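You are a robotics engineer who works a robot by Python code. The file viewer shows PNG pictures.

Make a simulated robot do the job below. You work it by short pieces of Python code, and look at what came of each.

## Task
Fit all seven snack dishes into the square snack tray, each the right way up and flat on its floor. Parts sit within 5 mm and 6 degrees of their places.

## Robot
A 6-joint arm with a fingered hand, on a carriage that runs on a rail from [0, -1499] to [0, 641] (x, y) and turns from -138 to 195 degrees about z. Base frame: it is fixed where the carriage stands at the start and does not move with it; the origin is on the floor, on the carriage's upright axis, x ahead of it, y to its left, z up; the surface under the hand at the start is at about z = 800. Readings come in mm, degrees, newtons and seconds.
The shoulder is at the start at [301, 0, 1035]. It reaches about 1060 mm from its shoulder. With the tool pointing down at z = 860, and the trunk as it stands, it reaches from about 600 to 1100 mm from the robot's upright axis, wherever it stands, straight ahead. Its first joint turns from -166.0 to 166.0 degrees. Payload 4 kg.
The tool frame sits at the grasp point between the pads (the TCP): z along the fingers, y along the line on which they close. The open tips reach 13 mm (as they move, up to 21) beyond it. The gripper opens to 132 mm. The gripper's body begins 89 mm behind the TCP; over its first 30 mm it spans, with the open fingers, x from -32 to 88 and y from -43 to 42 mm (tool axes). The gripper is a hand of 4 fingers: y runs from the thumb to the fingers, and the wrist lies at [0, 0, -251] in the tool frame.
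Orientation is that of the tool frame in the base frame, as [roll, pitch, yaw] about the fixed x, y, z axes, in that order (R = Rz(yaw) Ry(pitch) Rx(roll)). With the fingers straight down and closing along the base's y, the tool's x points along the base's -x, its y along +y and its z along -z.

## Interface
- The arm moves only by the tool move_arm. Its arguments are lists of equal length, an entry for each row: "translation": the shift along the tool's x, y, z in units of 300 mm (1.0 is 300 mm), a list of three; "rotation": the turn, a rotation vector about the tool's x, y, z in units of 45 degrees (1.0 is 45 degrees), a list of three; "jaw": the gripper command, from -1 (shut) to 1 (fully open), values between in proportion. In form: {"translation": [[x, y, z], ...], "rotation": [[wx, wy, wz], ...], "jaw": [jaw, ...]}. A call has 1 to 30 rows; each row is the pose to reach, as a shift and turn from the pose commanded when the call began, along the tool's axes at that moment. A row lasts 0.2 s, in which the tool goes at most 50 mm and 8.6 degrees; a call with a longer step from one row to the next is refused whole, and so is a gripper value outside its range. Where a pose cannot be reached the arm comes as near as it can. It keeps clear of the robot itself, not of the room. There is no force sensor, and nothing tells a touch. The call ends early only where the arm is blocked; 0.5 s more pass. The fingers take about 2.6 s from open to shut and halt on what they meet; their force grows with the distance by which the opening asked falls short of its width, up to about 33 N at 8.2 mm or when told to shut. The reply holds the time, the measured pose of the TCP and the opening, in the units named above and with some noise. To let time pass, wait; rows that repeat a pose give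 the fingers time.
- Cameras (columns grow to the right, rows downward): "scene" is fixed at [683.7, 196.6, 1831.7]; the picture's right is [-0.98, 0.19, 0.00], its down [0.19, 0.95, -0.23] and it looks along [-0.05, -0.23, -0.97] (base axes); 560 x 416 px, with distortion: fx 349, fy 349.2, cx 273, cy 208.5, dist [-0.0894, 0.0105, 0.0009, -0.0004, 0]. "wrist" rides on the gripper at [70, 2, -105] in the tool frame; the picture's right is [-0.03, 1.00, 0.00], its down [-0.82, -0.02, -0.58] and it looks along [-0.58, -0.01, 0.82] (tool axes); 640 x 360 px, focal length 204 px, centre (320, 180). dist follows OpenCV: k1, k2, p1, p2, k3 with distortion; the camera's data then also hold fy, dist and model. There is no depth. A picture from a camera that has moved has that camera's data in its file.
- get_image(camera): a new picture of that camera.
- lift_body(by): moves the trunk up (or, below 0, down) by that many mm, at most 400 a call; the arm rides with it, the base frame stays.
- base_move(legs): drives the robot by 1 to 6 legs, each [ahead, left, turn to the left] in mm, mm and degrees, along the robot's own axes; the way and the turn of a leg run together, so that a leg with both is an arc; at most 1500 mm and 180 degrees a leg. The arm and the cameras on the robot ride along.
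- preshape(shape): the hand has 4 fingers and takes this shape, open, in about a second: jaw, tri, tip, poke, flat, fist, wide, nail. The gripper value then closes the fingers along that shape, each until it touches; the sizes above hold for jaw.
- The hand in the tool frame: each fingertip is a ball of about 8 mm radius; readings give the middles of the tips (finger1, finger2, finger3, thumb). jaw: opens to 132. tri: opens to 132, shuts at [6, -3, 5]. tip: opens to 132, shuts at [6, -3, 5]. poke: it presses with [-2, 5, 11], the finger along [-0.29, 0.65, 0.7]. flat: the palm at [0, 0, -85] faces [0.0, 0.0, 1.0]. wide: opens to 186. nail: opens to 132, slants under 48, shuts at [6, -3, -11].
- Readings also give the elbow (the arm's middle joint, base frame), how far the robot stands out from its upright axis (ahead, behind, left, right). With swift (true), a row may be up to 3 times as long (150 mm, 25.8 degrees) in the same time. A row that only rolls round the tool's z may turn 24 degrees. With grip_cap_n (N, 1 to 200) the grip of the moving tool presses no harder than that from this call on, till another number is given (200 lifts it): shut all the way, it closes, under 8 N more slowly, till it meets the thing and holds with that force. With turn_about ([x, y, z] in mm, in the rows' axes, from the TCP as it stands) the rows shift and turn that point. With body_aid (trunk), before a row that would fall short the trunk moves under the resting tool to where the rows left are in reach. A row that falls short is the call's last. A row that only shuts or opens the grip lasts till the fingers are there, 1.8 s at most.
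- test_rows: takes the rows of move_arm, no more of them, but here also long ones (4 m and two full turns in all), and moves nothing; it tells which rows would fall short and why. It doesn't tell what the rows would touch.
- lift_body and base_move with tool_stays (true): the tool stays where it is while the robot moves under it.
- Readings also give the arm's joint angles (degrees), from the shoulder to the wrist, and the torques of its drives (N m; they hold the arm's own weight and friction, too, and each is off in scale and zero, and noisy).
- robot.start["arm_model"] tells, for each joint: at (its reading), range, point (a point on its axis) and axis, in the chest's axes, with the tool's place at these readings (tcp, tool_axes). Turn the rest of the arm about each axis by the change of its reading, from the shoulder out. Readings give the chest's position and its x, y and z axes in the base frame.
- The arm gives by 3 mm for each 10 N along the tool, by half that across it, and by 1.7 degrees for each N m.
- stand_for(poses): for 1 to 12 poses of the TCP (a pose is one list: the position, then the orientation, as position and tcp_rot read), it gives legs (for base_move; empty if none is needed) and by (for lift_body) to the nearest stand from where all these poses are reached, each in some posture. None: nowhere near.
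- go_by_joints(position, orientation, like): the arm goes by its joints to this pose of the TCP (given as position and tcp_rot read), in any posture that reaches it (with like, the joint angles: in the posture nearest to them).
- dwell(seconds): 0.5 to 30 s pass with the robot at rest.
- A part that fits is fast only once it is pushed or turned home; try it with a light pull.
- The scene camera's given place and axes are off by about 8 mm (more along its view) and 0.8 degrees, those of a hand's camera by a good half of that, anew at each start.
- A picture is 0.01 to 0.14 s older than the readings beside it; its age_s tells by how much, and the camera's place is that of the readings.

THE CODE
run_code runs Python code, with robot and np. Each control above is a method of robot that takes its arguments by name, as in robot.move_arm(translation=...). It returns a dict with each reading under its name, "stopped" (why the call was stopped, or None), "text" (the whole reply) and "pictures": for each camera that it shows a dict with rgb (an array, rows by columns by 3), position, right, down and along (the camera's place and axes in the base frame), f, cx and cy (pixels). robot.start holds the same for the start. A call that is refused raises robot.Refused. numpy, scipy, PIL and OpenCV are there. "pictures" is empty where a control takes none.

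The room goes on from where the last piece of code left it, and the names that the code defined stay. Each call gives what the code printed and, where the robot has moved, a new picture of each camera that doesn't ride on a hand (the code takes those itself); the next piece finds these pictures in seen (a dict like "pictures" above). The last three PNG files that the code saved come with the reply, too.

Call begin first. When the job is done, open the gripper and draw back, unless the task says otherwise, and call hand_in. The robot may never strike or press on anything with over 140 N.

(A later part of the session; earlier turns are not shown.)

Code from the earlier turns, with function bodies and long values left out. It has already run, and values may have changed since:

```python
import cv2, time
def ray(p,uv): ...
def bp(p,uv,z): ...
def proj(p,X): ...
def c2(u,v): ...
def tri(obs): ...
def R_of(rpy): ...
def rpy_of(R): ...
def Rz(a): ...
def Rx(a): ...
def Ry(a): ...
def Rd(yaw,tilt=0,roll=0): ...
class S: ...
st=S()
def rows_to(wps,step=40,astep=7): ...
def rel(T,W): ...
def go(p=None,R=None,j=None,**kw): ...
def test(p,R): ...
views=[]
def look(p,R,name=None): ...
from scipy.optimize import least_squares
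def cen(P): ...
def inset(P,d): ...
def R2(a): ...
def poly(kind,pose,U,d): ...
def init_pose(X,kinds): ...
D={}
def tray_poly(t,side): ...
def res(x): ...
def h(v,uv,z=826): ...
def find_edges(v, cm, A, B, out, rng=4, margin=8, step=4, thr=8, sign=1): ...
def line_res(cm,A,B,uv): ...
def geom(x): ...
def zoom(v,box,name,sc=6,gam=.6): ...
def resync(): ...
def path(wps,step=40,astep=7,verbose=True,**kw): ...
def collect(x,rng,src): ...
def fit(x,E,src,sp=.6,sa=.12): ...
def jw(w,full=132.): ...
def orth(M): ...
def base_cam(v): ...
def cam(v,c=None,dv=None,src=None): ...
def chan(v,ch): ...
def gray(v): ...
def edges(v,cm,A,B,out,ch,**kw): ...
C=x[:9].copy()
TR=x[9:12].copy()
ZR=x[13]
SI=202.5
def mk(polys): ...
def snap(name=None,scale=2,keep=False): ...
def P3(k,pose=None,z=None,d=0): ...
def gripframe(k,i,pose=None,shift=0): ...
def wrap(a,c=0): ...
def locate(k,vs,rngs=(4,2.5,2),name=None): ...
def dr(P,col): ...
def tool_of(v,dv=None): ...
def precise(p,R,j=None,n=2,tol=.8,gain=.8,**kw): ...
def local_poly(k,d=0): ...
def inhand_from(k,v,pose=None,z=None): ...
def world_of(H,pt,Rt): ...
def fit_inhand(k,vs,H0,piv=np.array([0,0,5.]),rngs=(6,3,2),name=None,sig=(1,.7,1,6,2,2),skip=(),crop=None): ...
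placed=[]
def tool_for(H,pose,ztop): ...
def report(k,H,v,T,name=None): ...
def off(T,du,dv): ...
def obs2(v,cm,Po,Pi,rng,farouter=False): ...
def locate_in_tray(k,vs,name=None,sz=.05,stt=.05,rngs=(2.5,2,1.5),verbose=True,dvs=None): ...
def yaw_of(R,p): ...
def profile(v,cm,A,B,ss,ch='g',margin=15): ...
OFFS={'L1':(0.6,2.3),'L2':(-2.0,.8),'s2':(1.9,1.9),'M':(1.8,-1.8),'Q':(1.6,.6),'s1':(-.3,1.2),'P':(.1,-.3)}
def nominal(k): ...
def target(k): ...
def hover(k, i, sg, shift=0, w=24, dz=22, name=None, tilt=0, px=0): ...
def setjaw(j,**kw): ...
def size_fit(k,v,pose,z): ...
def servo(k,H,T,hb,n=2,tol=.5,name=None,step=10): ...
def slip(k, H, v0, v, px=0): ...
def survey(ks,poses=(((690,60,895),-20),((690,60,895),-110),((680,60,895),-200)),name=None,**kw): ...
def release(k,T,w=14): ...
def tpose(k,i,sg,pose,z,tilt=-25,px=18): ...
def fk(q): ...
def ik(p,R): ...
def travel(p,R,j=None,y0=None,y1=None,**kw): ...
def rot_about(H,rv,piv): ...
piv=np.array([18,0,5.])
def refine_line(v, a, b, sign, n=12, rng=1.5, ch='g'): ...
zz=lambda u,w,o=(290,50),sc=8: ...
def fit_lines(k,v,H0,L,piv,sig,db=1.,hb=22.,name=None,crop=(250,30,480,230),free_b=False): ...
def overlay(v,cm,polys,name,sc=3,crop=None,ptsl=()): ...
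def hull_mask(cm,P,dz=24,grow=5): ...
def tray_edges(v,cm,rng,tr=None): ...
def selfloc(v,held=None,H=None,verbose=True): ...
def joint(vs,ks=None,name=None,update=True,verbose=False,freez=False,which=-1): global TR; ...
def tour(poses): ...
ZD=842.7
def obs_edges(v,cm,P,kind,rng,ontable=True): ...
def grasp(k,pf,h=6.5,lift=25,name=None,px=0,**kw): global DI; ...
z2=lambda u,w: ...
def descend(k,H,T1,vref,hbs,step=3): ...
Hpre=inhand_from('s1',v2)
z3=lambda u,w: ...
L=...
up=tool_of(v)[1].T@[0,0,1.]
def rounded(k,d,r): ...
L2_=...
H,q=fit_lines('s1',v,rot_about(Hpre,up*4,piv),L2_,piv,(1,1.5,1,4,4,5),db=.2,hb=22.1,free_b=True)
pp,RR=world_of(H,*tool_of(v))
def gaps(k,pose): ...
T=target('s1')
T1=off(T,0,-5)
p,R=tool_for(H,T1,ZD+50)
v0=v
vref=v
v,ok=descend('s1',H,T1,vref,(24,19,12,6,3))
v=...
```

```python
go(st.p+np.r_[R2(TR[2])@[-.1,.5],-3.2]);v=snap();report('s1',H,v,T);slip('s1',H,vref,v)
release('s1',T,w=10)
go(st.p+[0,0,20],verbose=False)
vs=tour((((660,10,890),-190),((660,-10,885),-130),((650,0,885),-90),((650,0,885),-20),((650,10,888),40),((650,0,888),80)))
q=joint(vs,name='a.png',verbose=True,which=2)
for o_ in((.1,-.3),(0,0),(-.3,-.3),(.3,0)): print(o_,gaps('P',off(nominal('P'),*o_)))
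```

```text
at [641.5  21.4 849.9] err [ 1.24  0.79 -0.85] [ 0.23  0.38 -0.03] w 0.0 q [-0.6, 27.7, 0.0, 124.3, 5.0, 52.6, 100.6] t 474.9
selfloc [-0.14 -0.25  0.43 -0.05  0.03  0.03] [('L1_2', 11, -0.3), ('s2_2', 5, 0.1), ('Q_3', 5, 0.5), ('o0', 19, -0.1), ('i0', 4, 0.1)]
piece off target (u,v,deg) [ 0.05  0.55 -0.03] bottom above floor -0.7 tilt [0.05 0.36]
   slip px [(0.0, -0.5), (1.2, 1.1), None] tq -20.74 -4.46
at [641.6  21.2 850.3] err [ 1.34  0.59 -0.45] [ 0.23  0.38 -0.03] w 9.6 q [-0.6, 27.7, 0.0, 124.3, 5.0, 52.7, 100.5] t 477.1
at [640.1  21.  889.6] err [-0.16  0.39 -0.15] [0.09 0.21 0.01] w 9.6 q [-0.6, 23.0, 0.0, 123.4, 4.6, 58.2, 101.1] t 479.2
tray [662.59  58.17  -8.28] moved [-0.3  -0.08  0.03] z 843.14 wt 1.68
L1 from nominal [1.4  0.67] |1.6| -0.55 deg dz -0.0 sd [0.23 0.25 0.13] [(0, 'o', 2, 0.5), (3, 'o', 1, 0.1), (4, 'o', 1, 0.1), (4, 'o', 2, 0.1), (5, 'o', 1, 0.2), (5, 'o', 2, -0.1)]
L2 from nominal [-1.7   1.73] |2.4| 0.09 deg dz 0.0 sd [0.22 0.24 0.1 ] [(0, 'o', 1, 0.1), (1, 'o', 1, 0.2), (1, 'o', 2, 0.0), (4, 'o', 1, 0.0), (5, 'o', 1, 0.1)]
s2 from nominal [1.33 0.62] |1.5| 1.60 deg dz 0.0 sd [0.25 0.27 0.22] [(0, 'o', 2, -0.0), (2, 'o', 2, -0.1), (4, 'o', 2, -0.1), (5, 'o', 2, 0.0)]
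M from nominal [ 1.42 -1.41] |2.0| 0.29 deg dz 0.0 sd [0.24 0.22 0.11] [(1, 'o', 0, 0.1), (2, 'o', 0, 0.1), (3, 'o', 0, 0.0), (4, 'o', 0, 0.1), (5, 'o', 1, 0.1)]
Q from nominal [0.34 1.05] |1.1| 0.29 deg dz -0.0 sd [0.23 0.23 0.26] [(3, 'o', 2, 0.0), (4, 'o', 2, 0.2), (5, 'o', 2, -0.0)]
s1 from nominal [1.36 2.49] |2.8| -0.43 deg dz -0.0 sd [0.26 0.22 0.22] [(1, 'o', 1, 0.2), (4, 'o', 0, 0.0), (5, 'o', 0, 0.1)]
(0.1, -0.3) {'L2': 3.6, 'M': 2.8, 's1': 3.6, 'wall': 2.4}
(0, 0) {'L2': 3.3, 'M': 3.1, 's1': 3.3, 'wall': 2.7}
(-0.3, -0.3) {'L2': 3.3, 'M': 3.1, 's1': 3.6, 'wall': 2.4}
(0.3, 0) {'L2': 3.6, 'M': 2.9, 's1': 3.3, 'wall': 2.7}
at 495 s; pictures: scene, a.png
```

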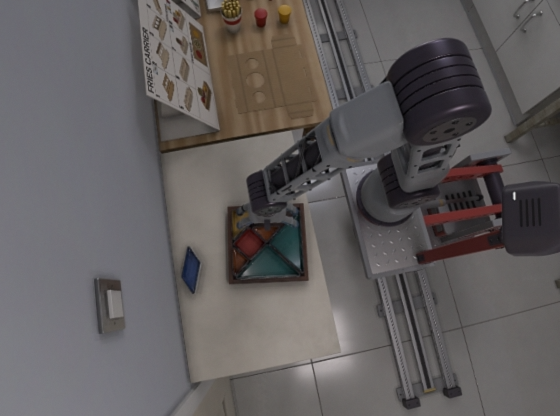

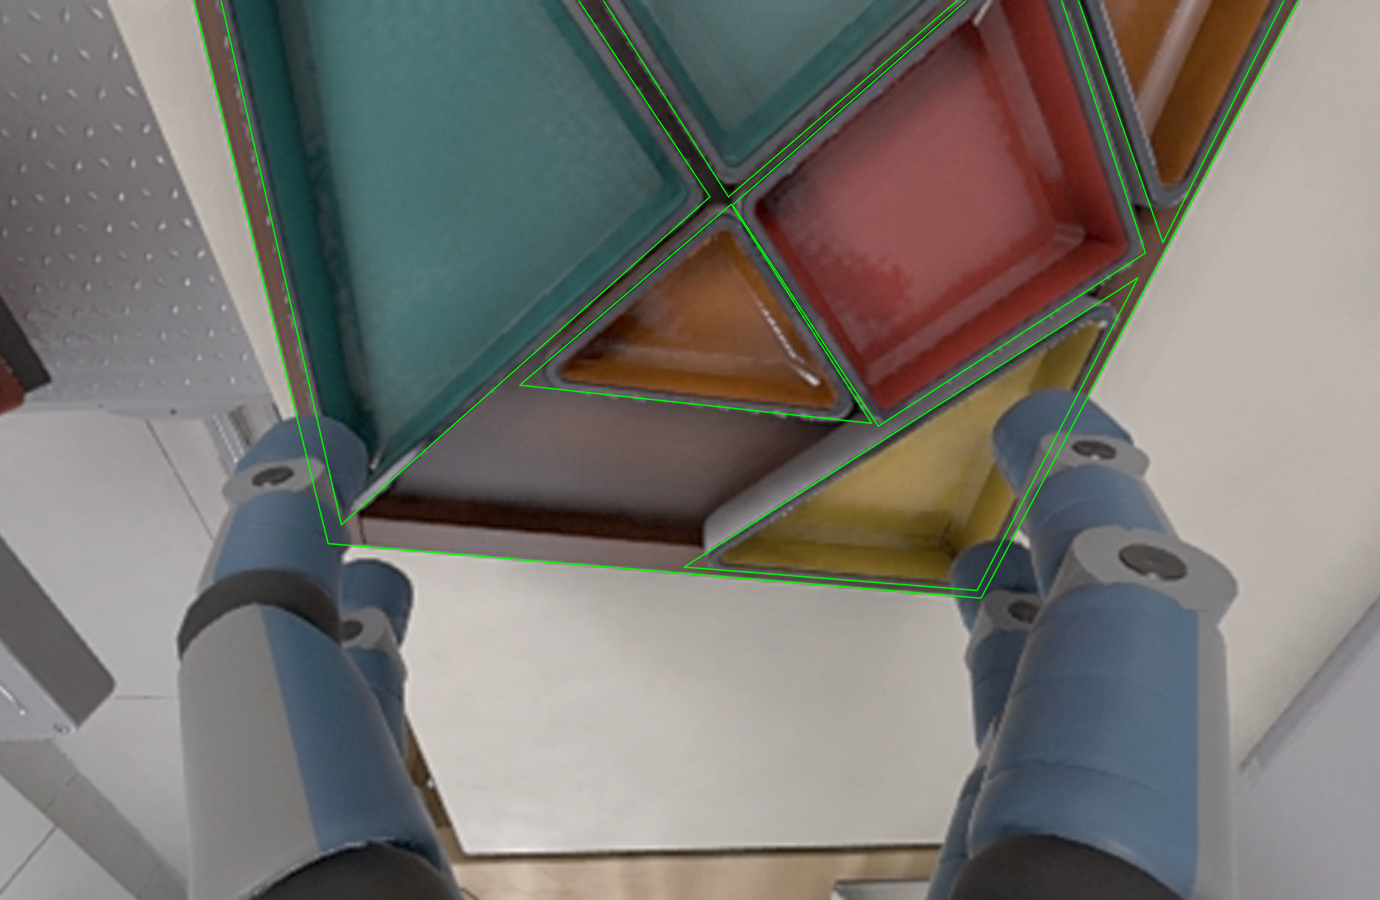

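```python
D['s1']['pose']=off(nominal('s1'),-.9,2.3);D['L1']['pose']=off(nominal('L1'),.8,1.9);D['L1']['pose'][2]+=.05
for vi,uv in((11,[(640,403),(200,418),(1100,390)]),(10,[(640,400),(1100,388)]),(12,[(640,402),(200,418)])):
    print(bp(cam(views[vi]),np.array(uv)/2-.25,801))
zoom(views[11],(240,130,420,230),'a.png',6)
g_,n_=gripframe('P',0,shift=-5);R=Rd(n_-90);print(g_,n_,yaw_of(R,g_),ik(np.r_[g_,826],R))
corners=np.array([[x_,y_,0] for x_,y_ in((29,54),(-29,54),(29,-54),(-29,-54),(88,43),(88,-43),(-32,43),(-32,-43))]);print((corners@R.T)[:,0]+g_[0])
g2,n2=gripframe('P',0,off(nominal('P'),0,0),shift=-5);print(g2,n2,ik(np.r_[g2,843],Rd(n2-90)),ik(np.r_[g2,895],Rd(n2-90)))
```

```text
[[ 943.23   74.23  801.  ]
 [ 944.54 -215.34  801.  ]
 [ 944.14  362.67  801.  ]]
[[ 942.69 -156.72  801.  ]
 [ 944.09  131.75  801.  ]]
[[944.05 264.37 801.  ]
 [945.77 -25.01 801.  ]]
[871.8  105.63] 160.2670599374214 70.2670599374214 [ -10.5   40.     0.    98.9   -0.    41.2 -149.8]
[811.18 830.77 912.84 932.42 801.62 882.57 842.13 923.08]
[619.22 -33.12] -98.27851389441417 [  5.9  15.5   0.  144.2  -0.   20.4  92.4] [  5.9   7.5   0.  142.   -0.   30.5  92.4]
at 495 s; pictures: a.png
```

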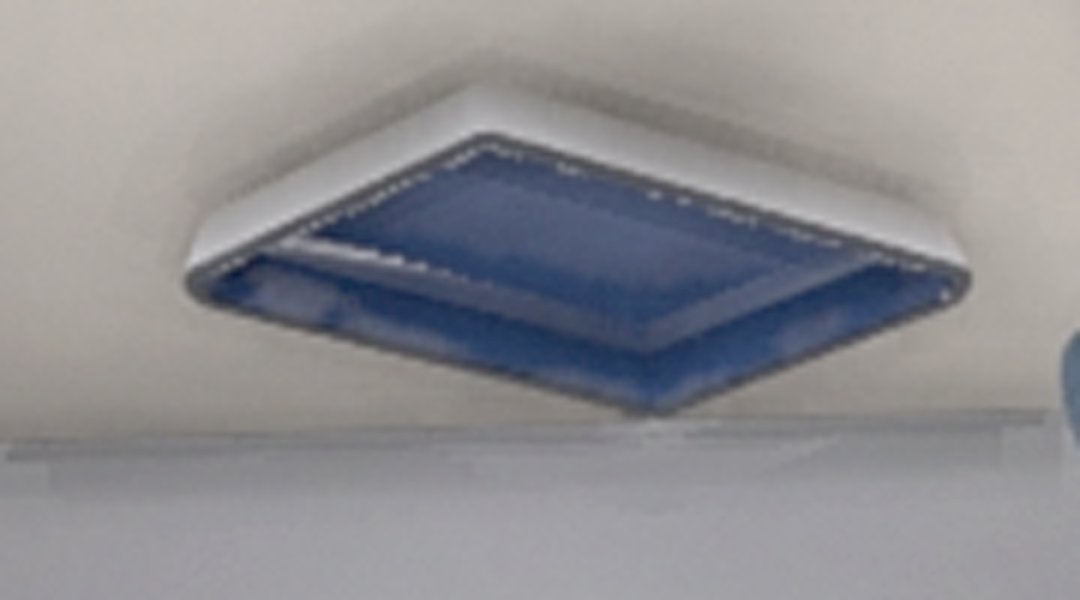

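```python
setjaw(jw(14),verbose=False)
travel((760,90,885),R,y0=80)
go((825,105,872),step=20)
go((850,105,853),step=10)
v=precise(np.r_[g_,853],R,step=6,n=1);D['P']['pose']=locate('P',[v],name='a.png');print(st.last['joint torques'],st.last['fingertips'])
def pf(z):
    g_,n_=gripframe('P',0,shift=-5);R=Rd(n_-90);return np.r_[g_,z]-R@[0,0,5],R
```

```text
at [761.2  89.3 884.5] err [ 1.2 -0.7 -0.5] [-0.19  0.07  0.13] w 13.7 q [-11.2, 23.7, 0.0, 118.5, -0.3, 37.9, -149.0] t 499.3
at [826.6 104.5 872.2] err [ 1.6 -0.5  0.2] [-0.09  0.03  0.13] w 13.7 q [-11.3, 31.3, 0.0, 106.8, -0.2, 42.0, -149.0] t 500.4
at [850.7 104.3 854.4] err [ 0.7 -0.7  1.4] [-0.13 -0.06  0.13] w 13.7 q [-10.9, 35.4, 0.0, 102.6, -0.1, 41.9, -149.4] t 501.7
precise [871.85 105.81 853.13] err [0.04 0.18 0.13] [-0.11 -0.05  0.13] w 13.7 n 0
P [ 890.94   93.43 -109.74] change [-0.12  0.02 -0.  ] edges [(1, 18), (2, 19)] med 0.04298723488654928
[0.88, -26.66, -0.95, -6.34, 0.17, 0.29, 0.03] [[18.2, 15.5, 5.1], [-18.0, 15.5, 4.7], [-17.4, -14.7, 5.0], [18.0, -14.8, 5.0]]
at 503 s; pictures: scene, a.png
```

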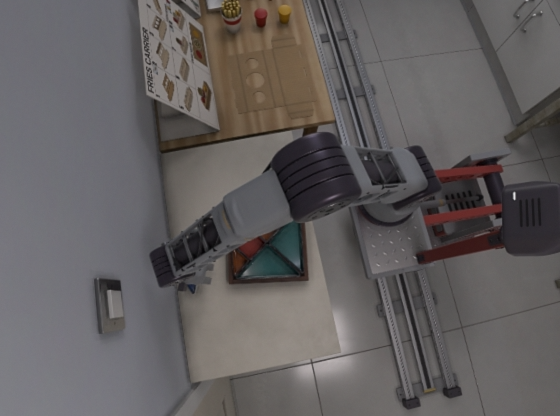

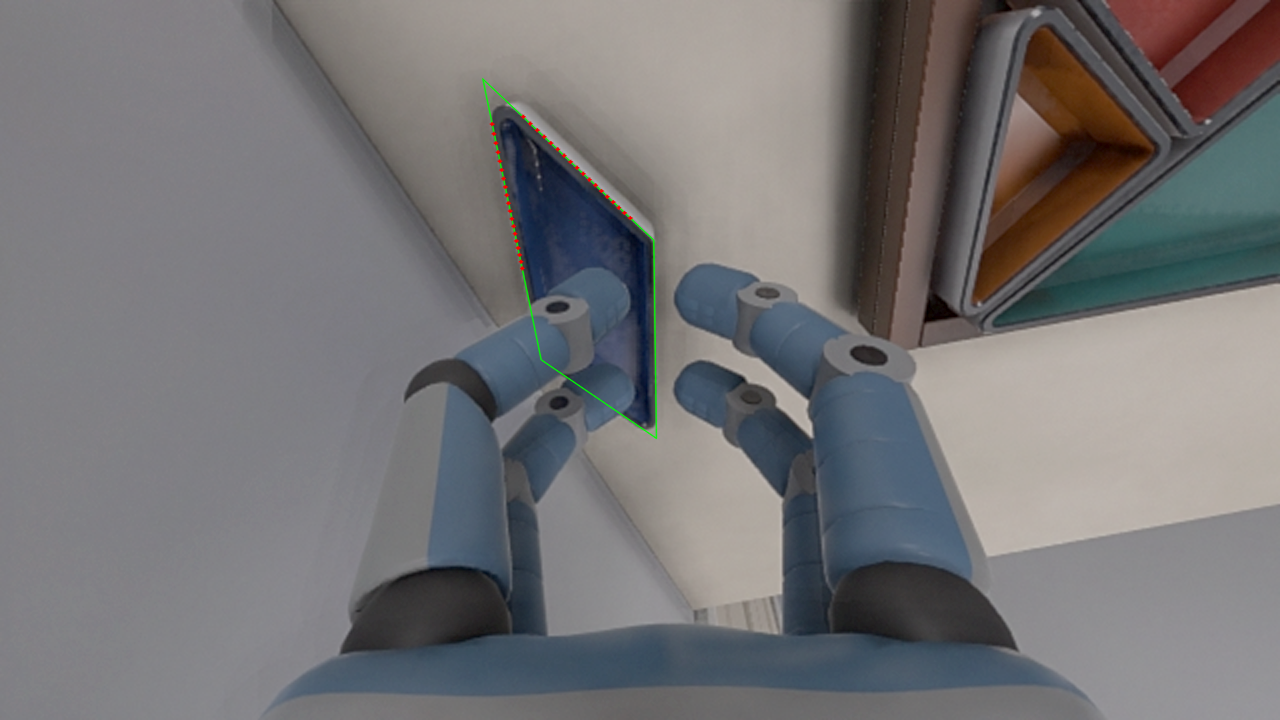

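```python
H,H0,v=grasp('P',pf,h=4.2,lift=18,name='a.png');print(H[0],rpy_of(H[1]))
zoom(v,(220,20,380,260),'b.png',6,.7)
```

```text
precise [872.11 105.52 824.89] err [ 0.43 -0.13 -0.89] [-0.1  -0.07  0.15] w 13.7 n 1
P [ 890.96   93.1  -109.91] change [ 0.01 -0.33 -0.17] edges [(0, 10), (1, 18), (2, 17), (3, 8)] med 0.0472006226279145
at [872.  105.8 824.7] err [ 0.32  0.15 -1.08] [-0.13 -0.06  0.14] w 0.0 q [-10.5, 40.1, 0.0, 98.8, -0.1, 41.0, -149.8] t 506.9
[[19.1, 7.1, 4.1], [-17.2, 7.0, 3.4], [-17.9, -6.2, 4.9], [17.4, -5.0, 4.0]]
P [ 890.57   93.44 -110.12] change [-0.39  0.34 -0.21] edges [(0, 10), (1, 18), (2, 18), (3, 8)] med 0.06753451096778539
at [870.9 103.4 843.2] err [-0.78 -2.25 -0.58] [-0.13 -0.06  0.14] w 0.0 q [-10.4, 38.4, 0.0, 98.6, -0.1, 42.9, -149.9] t 509.1
[[19.1, 7.1, 4.1], [-17.2, 7.0, 3.4], [-17.9, -6.2, 4.9], [17.4, -5.0, 4.0]]
inhand d [-0.18  0.16 -0.53 -0.78 -0.12 -0.05] world [889.73  92.34 844.49] [  -0.75    0.13 -110.09] edges [(0, 11), (1, 19), (2, 18), (3, 10)] med 0.04
[  5.01 -21.4   -0.63] [179.14  -0.18   0.49]
at 510 s; pictures: scene, a.png, b.png
```

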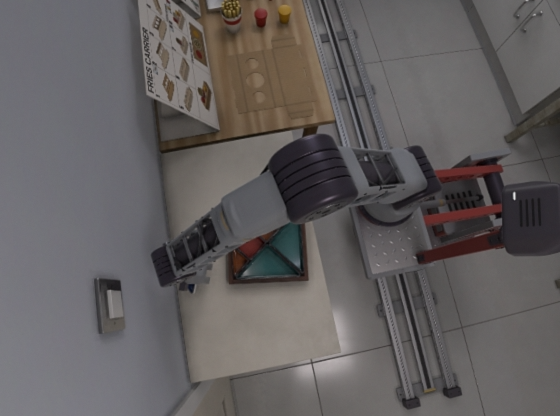

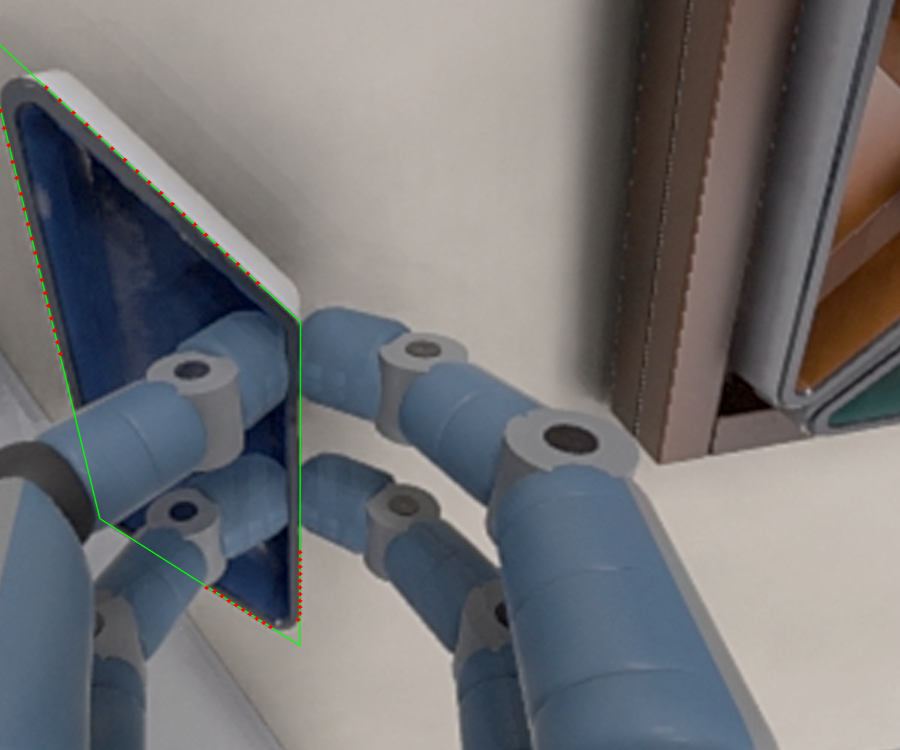

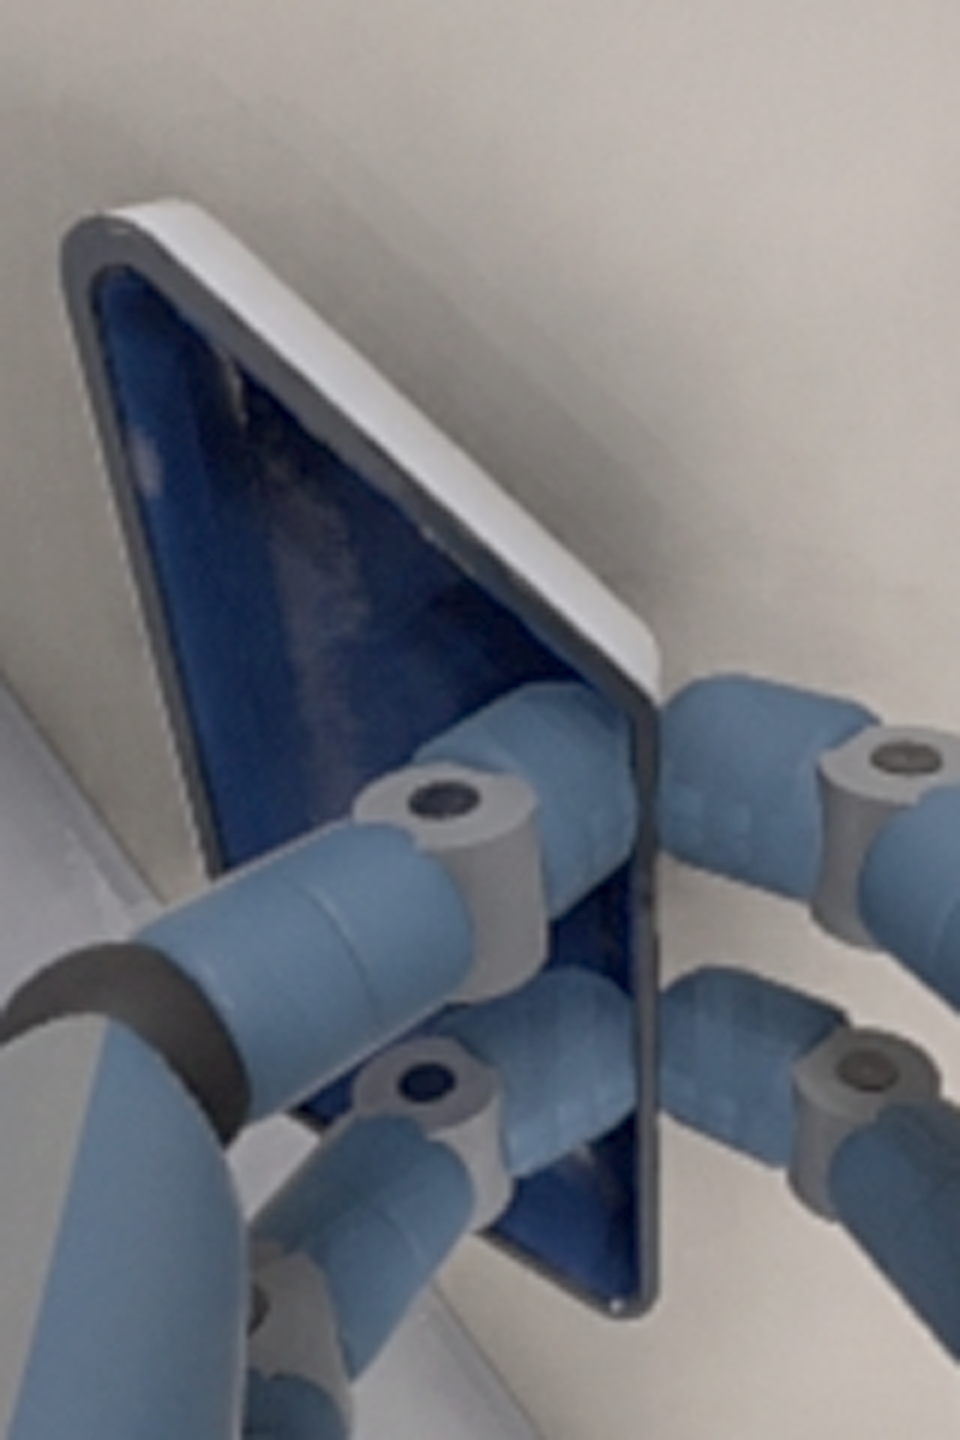

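```python
OFFS['P']=(0,.1);T=target('P');v0=v;p,R=tool_for(H,T,ZD+48);print(p,yaw_of(R,p),ik(p,R),ik(*tool_for(H,T,ZD)))
go((840,95,858),step=10,verbose=False);go((835,85,p[2]),step=12,verbose=False)
go((800,-110,p[2]),step=22,verbose=False);go((720,-150,p[2]),step=22,verbose=False)
travel((680,-140,p[2]),R,y0=70,step=22,astep=5)
go(p,R,step=18)
v=servo('P',H,T,29,n=2,name='a.png');slip('P',H,v0,v);vref=v
```

```text
[619.53 -32.22 889.73] -187.7877326818395 [  6.4   8.2   0.  142.4   1.7  29.2  89.8] [  6.4  15.6   0.  144.3   2.5  19.9  89. ]
!! clock: 515.1
position: [769.6, -125.8, 889.4]
tcp_rot: [180.0, -1.3, -110.5]
width: 0.0
shape: jaw
fingertips: [[19.1, 7.1, 4.1], [-17.2, 7.0, 3.4], [-17.9, -6.2, 4.9], [18.4, -5.5, 4.0]]
joint angles: [14.3, 24.7, 0.0, 115.5, -2.0, 40.1, -172.2]
joint torques: [0.58, -20.81, -1.0, -6.99, 0.07, 0.34, 0.09]
elbow: [507.9, -54.0, 1402.3]
out of reach, approached as far as the arm can: row 3 (row 3: joint 6 at its end (1 is at the shoulder); short by 19.0 mm and 1.0 degrees)
joints allow a turn about the tool's z of: [340.0, 0.0]
trunk travel left (down, up): [-350.0, 278.0]
robot x, y, heading: [-1.3, -1.0, -0.1]
stands out: [828.0, 300.0, 871.0, 1729.0]
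chest position: [300.8, -0.0, 1034.9]
chest axes: [[1.0, 0.0, 0.0], [0.0, 1.0, 0.0], [0.0, 0.0, 1.0]]
Traceback (most recent call last):
  File "code65", line 4, in <module>
    go((800,-110,p[2]),step=22,verbose=False);go((720,-150,p[2]),step=22,verbose=False)
                                              ~~^^^^^^^^^^^^^^^^^^^^^^^^^^^^^^^^^^^^^^^
  File "code3", line 37, in go
    return path([(st.p if p is None else p,st.R if R is None else R,st.jaw if j is None else j)],**kw)
  File "code13", line 13, in path
    print('!!',r['text']); resync(); raise RuntimeError('stopped')
                                     ^^^^^^^^^^^^^^^^^^^^^^^^^^^^^
RuntimeError: stopped
at 516 s; pictures: scene
```

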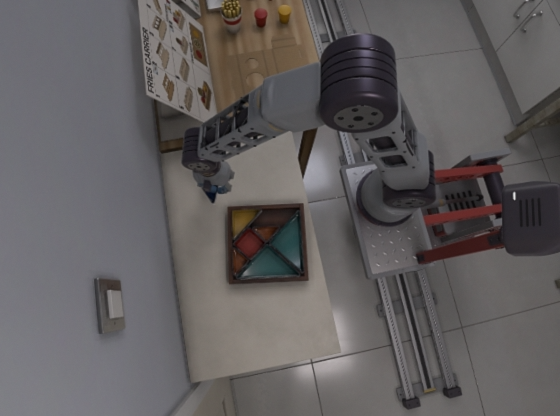

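```python
go(st.p+[0,10,0],Rd(55),step=22,astep=4)
travel((700,-140,p[2]),R,y0=55,step=22,astep=5)
go(p,R,step=18)
v=servo('P',H,T,29,n=2,name='a.png');slip('P',H,v0,v);vref=v
```

```text
at [ 768.7 -114.7  886.9] err [-1.1  0.7 -2.4] [ 0.02 -0.14 -0.  ] w 0.0 q [13.8, 24.4, 0.0, 116.3, 0.1, 39.2, -158.8] t 516.9
at [ 699.  -138.8  889.2] err [-1.    1.2  -0.53] [ 0.01 -0.21 -0.01] w 0.0 q [19.9, 18.3, 0.0, 126.4, 1.9, 35.1, 76.3] t 529.0
at [617.8 -31.3 888.7] err [-1.73  0.92 -1.03] [-0.02 -0.41 -0.01] w 0.0 q [6.2, 8.1, 0.0, 142.9, 1.9, 28.5, 89.8] t 531.0
selfloc [-0.18 -0.84  1.94 -0.03  0.02  0.02] [('L1_1', 10, -0.1), ('L1_2', 9, -0.1), ('L2_1', 5, 1.1), ('Q_2', 7, 0.3), ('o0', 15, -0.1)]
piece off target (u,v,deg) [-2.13  0.95  0.06] bottom above floor 30.4 tilt [ 0.16 -0.18]
selfloc [0.07 0.04 1.52 0.02 0.   0.01] [('L1_1', 13, -0.0), ('L1_2', 10, -0.1), ('L2_1', 5, 1.0), ('Q_2', 7, 0.4), ('Q_3', 2, -0.8), ('o0', 15, -0.1)]
piece off target (u,v,deg) [ 0.54 -0.31  0.07] bottom above floor 28.8 tilt [ 0.17 -0.25]
selfloc [-0.23 -0.23  1.67 -0.01  0.04 -0.  ] [('L1_1', 7, -0.1), ('L1_2', 13, 0.5), ('L2_1', 5, 1.6), ('Q_2', 7, 0.1), ('Q_3', 2, -0.2), ('o0', 15, -0.1)]
piece off target (u,v,deg) [0.89 0.57 0.09] bottom above floor 29.1 tilt [-0.38  0.39]
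   slip px [(0.2, 0.0), (0.2, -0.5), (-1.0, -1.2), (-0.2, 0.0)] tq -13.75 -4.46
at 534 s; pictures: scene, a.png
```

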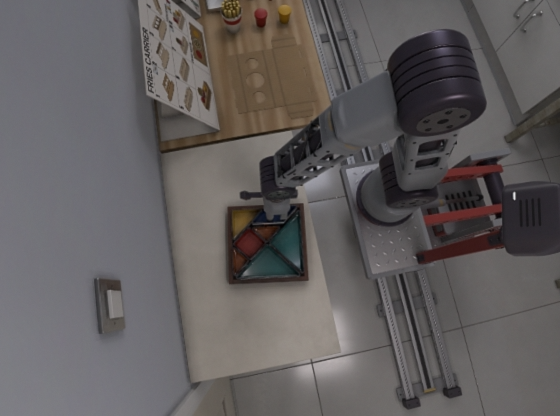

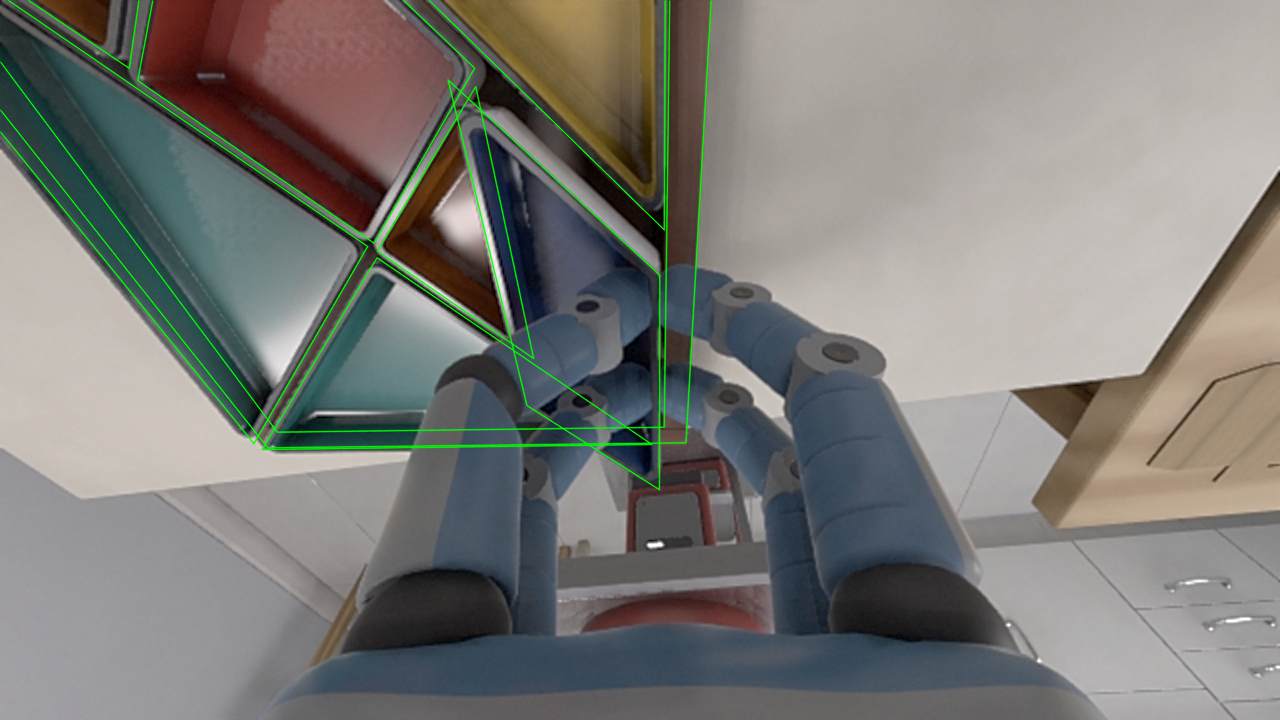

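```python
def selfloc(v,held=None,H=None,verbose=True):
    dv=np.zeros(6);v=dict(v);m0=v['mask']
    for rng in (3,2):
        cm=cam(v,C,dv);m=m0.copy()
        if held: p,R=world_of(H,*tool_of(v,dv));m|=hull_mask(cm,local_poly(held)@R.T+p)
        for k in placed: m|=hull_mask(cm,P3(k),13,1)
        v['mask']=m;E=tray_edges(v,cm,rng)
        def res(q):
            cm=cam(v,C,q);return np.concatenate([line_res(cm,A,B,uv)/.7 for A,B,uv,n in E]+[q[:3]/.45,q[3:]/.08])
        o=least_squares(res,dv,loss='soft_l1');dv=o.x
    if verbose: print('selfloc',dv,[(n,len(uv),round(float(np.median(line_res(cam(v,C,dv),A,B,uv))),1)) for A,B,uv,n in E])
    return dv
v=servo('P',H,T,26.5,n=2,tol=.6);vref=v
dv=selfloc(v,'P',H);pp,RR=world_of(H,*tool_of(v,dv))
overlay(v,cam(v,C,dv),[local_poly('P')@RR.T+pp,np.c_[tray_poly(TR,SI),np.full(4,ZR)]]+[P3(j) for j in placed],'a.png',5,crop=(140,0,380,250))
zoom(v,(140,0,380,250),'b.png',5,.7)
```

```text
selfloc [ 0.03  0.24 -0.03  0.02 -0.   -0.  ] [('o0', 15, 0.0)]
piece off target (u,v,deg) [0.23 0.31 0.1 ] bottom above floor 24.3 tilt [-0.35  0.31]
selfloc [ 0.03  0.24 -0.03  0.02 -0.   -0.  ] [('o0', 15, 0.0)]
at 535 s; pictures: scene, a.png, b.png
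```

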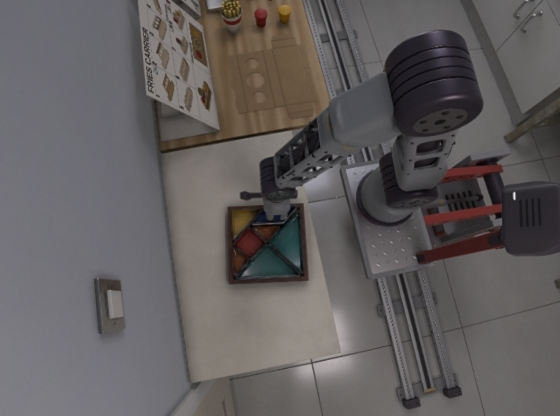

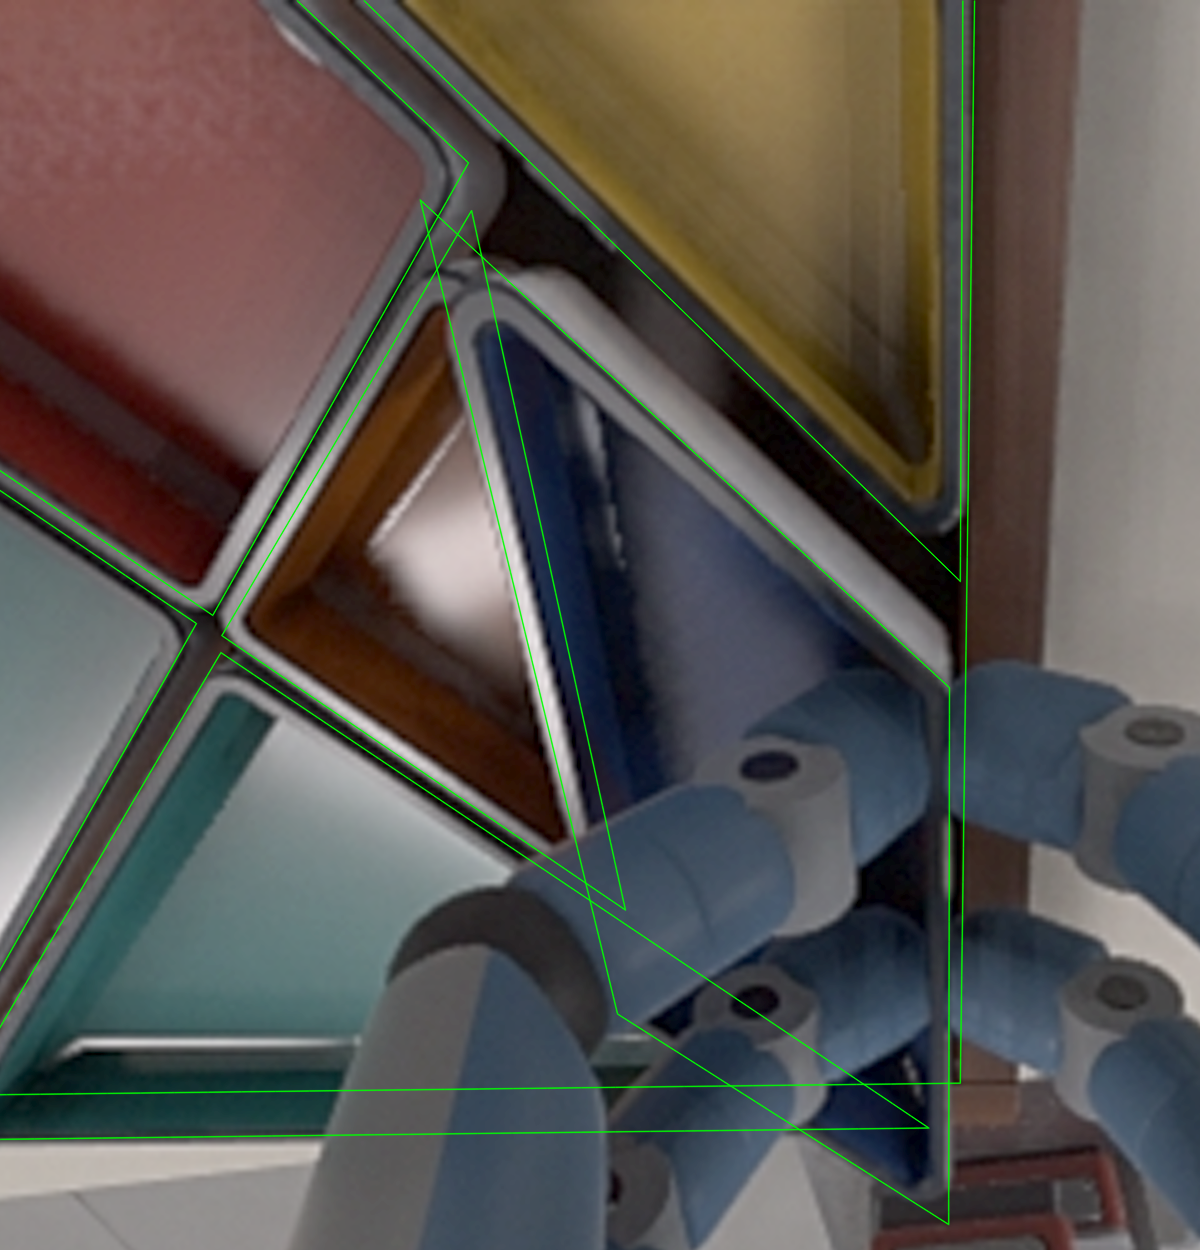

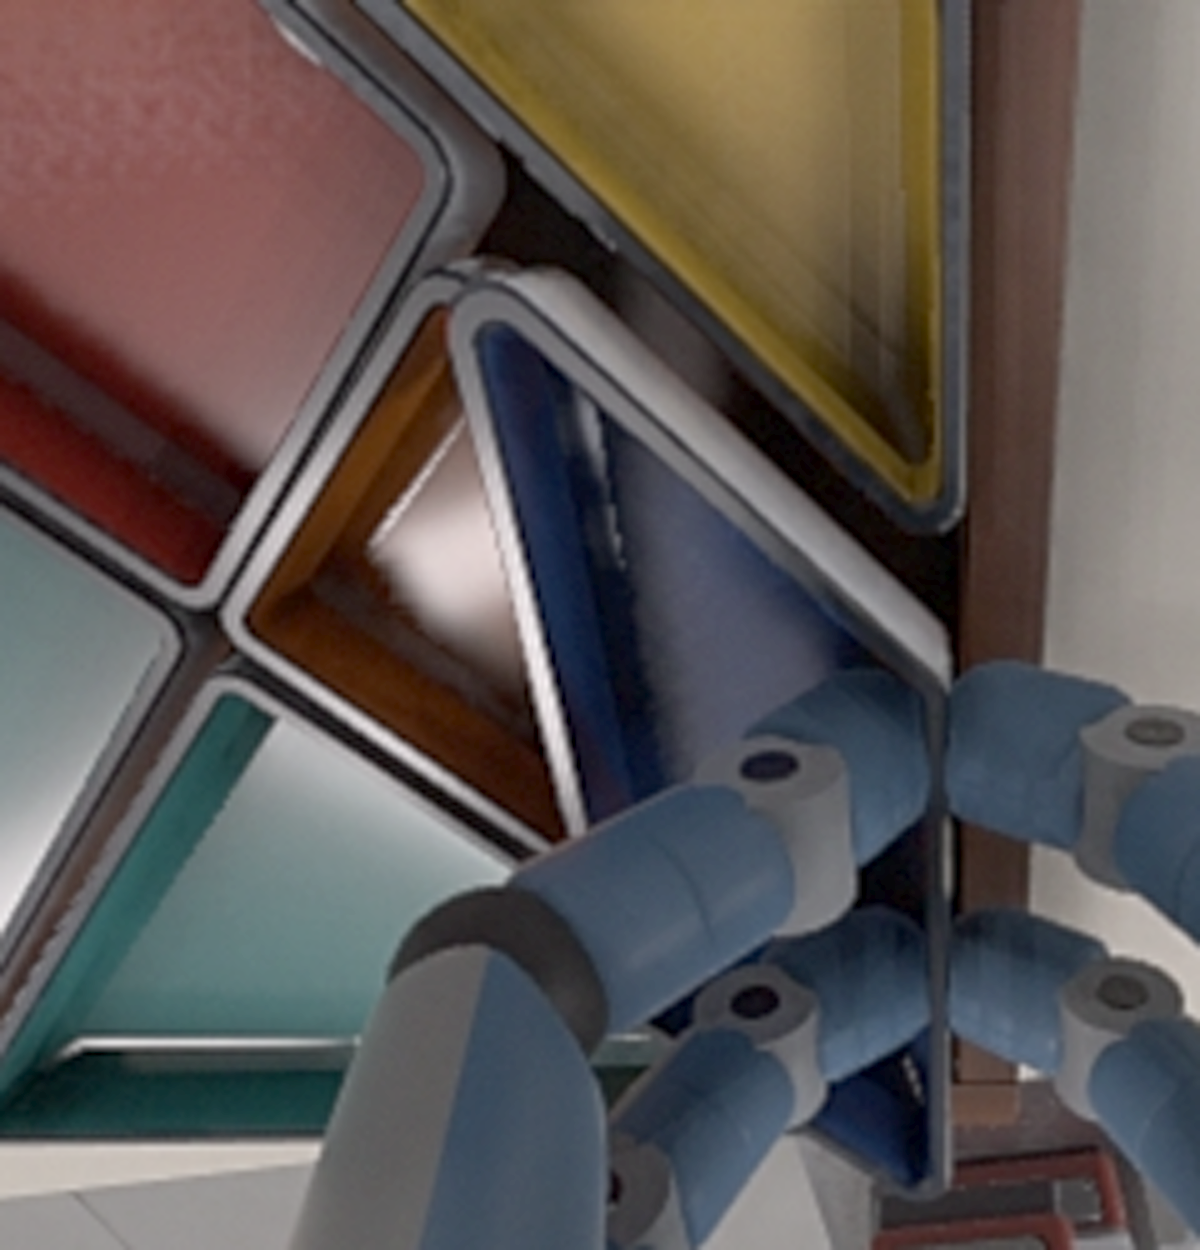

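```python
st.p=st.p-[0,0,1.7]
v,ok=descend('P',H,T,vref,(22,19,15,11,7,4,2))
print(ok,st.last['fingertips']);zoom(v,(140,0,380,280),'b.png',5,.7)
```

```text
selfloc [-0.03 -0.21  0.03 -0.02  0.    0.01] [('o0', 16, -0.0)]
piece off target (u,v,deg) [1.26 0.33 0.14] bottom above floor 22.2 tilt [-0.38  0.33]
   slip px [(0.0, 0.0), (0.0, 0.0), (0.0, 0.0), (0.1, 0.2)] tq -14.41 -4.66
selfloc [ 0.03  0.24 -0.03  0.02 -0.    0.01] [('o0', 15, 0.0)]
piece off target (u,v,deg) [0.49 0.24 0.13] bottom above floor 18.9 tilt [-0.36  0.3 ]
   slip px [(0.0, 0.0), (0.0, 0.0), (0.0, 0.0), (0.2, 0.5)] tq -13.92 -4.32
selfloc [-0.02 -0.14  0.02 -0.01  0.    0.01] [('o0', 15, -0.1)]
piece off target (u,v,deg) [-1.27  0.33  0.1 ] bottom above floor 14.6 tilt [-0.4   0.29]
   slip px [(0.0, 0.0), (0.0, 0.0), (0.0, 0.0), (0.0, 0.5)] tq -14.09 -4.62
selfloc [-0.03 -0.21  0.03 -0.01  0.    0.01] [('o0', 13, -0.0)]
piece off target (u,v,deg) [-1.1   0.3   0.11] bottom above floor 10.9 tilt [-0.38  0.31]
   slip px [(0.0, 0.2), (0.0, 0.0), (0.0, 0.0), (0.0, 0.0)] tq -14.77 -3.97
selfloc [ 0.03  0.28 -0.03  0.02 -0.   -0.  ] [('o0', 13, 0.0)]
piece off target (u,v,deg) [-0.62  0.23  0.09] bottom above floor 7.4 tilt [-0.34  0.35]
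   slip px [(0.2, 0.2), (-0.2, 0.0), (0.0, 0.0), (0.0, 0.0)] tq -14.84 -3.94
selfloc [-0.05 -0.42  0.05 -0.02  0.01  0.02] [('o0', 15, -0.1)]
piece off target (u,v,deg) [-0.04  0.35  0.09] bottom above floor 5.0 tilt [-0.38  0.3 ]
   slip px [(0.2, 0.0), (-0.2, 0.0), (0.0, 0.0), (-0.1, 0.0)] tq -14.62 -4.27
selfloc [ 0.02  0.13 -0.02  0.01  0.    0.02] [('o0', 15, -0.0)]
piece off target (u,v,deg) [-0.95  0.23  0.08] bottom above floor 1.9 tilt [-0.33  0.27]
   slip px [(0.2, 0.0), (-0.5, -0.2), (0.0, 0.0), (0.4, 0.6)] tq -14.58 -3.7
True [[19.1, 7.1, 4.1], [-17.2, 7.0, 3.4], [-18.3, -6.6, 3.9], [19.0, -5.2, 3.7]]
at 543 s; pictures: scene, b.png
```

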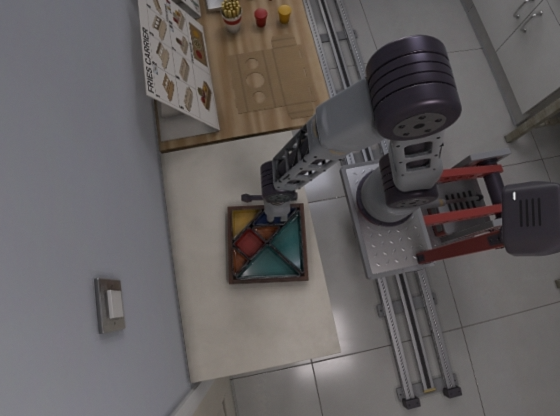

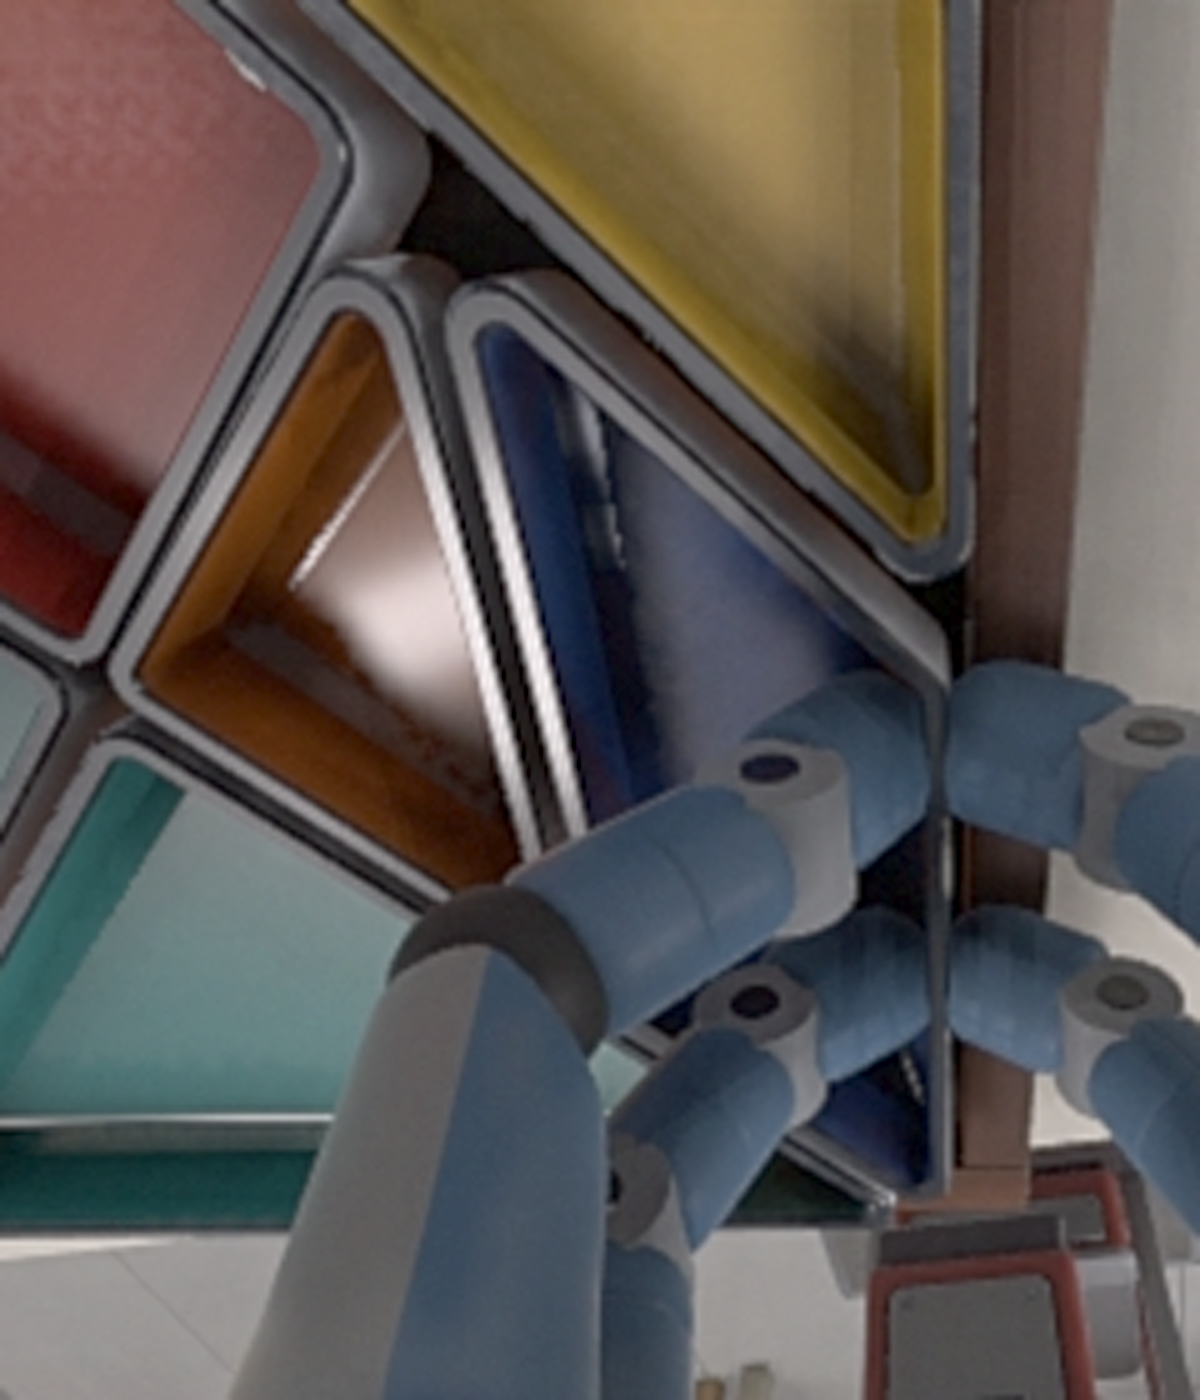

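```python
go(st.p+[0,0,-1.2]);v=snap();report('P',H,v,T);print(st.last['joint torques'])
release('P',T,w=10)
go(st.p+[20,20,20],verbose=False)
vs=tour((((690,50,915),-188),((680,60,915),-98),((650,55,915),-8),((665,30,915),70)))
zoom(vs[0],(120,0,540,260),'a.png',3,.7);zoom(vs[1],(120,0,540,260),'b.png',3,.7);zoom(vs[2],(120,0,540,260),'c.png',3,.7)
```

```text
at [619.  -31.2 843.6] err [-0.53  1.02  1.07] [-0.32  0.34  0.09] w 0.0 q [6.1, 15.5, 0.0, 144.1, 1.5, 20.5, 90.2] t 543.9
selfloc [-0.03 -0.23  0.03 -0.01  0.    0.01] [('o0', 13, -0.0)]
piece off target (u,v,deg) [-1.26  0.31  0.08] bottom above floor 1.5 tilt [-0.37  0.29]
[1.22, -14.19, -0.9, -3.41, 0.17, 0.37, 0.01]
at [618.9 -31.  844.1] err [-0.63  1.22  1.57] [-0.32  0.34  0.09] w 10.2 q [6.1, 15.4, 0.0, 144.1, 1.5, 20.6, 90.2] t 546.0
at [620.4 -30.6 882.2] err [0.87 1.62 0.67] [-0.32  0.34  0.09] w 10.8 q [6.1, 9.5, 0.0, 142.6, 1.2, 27.9, 90.6] t 547.9
at 562 s; pictures: scene, a.png, b.png, c.png
```

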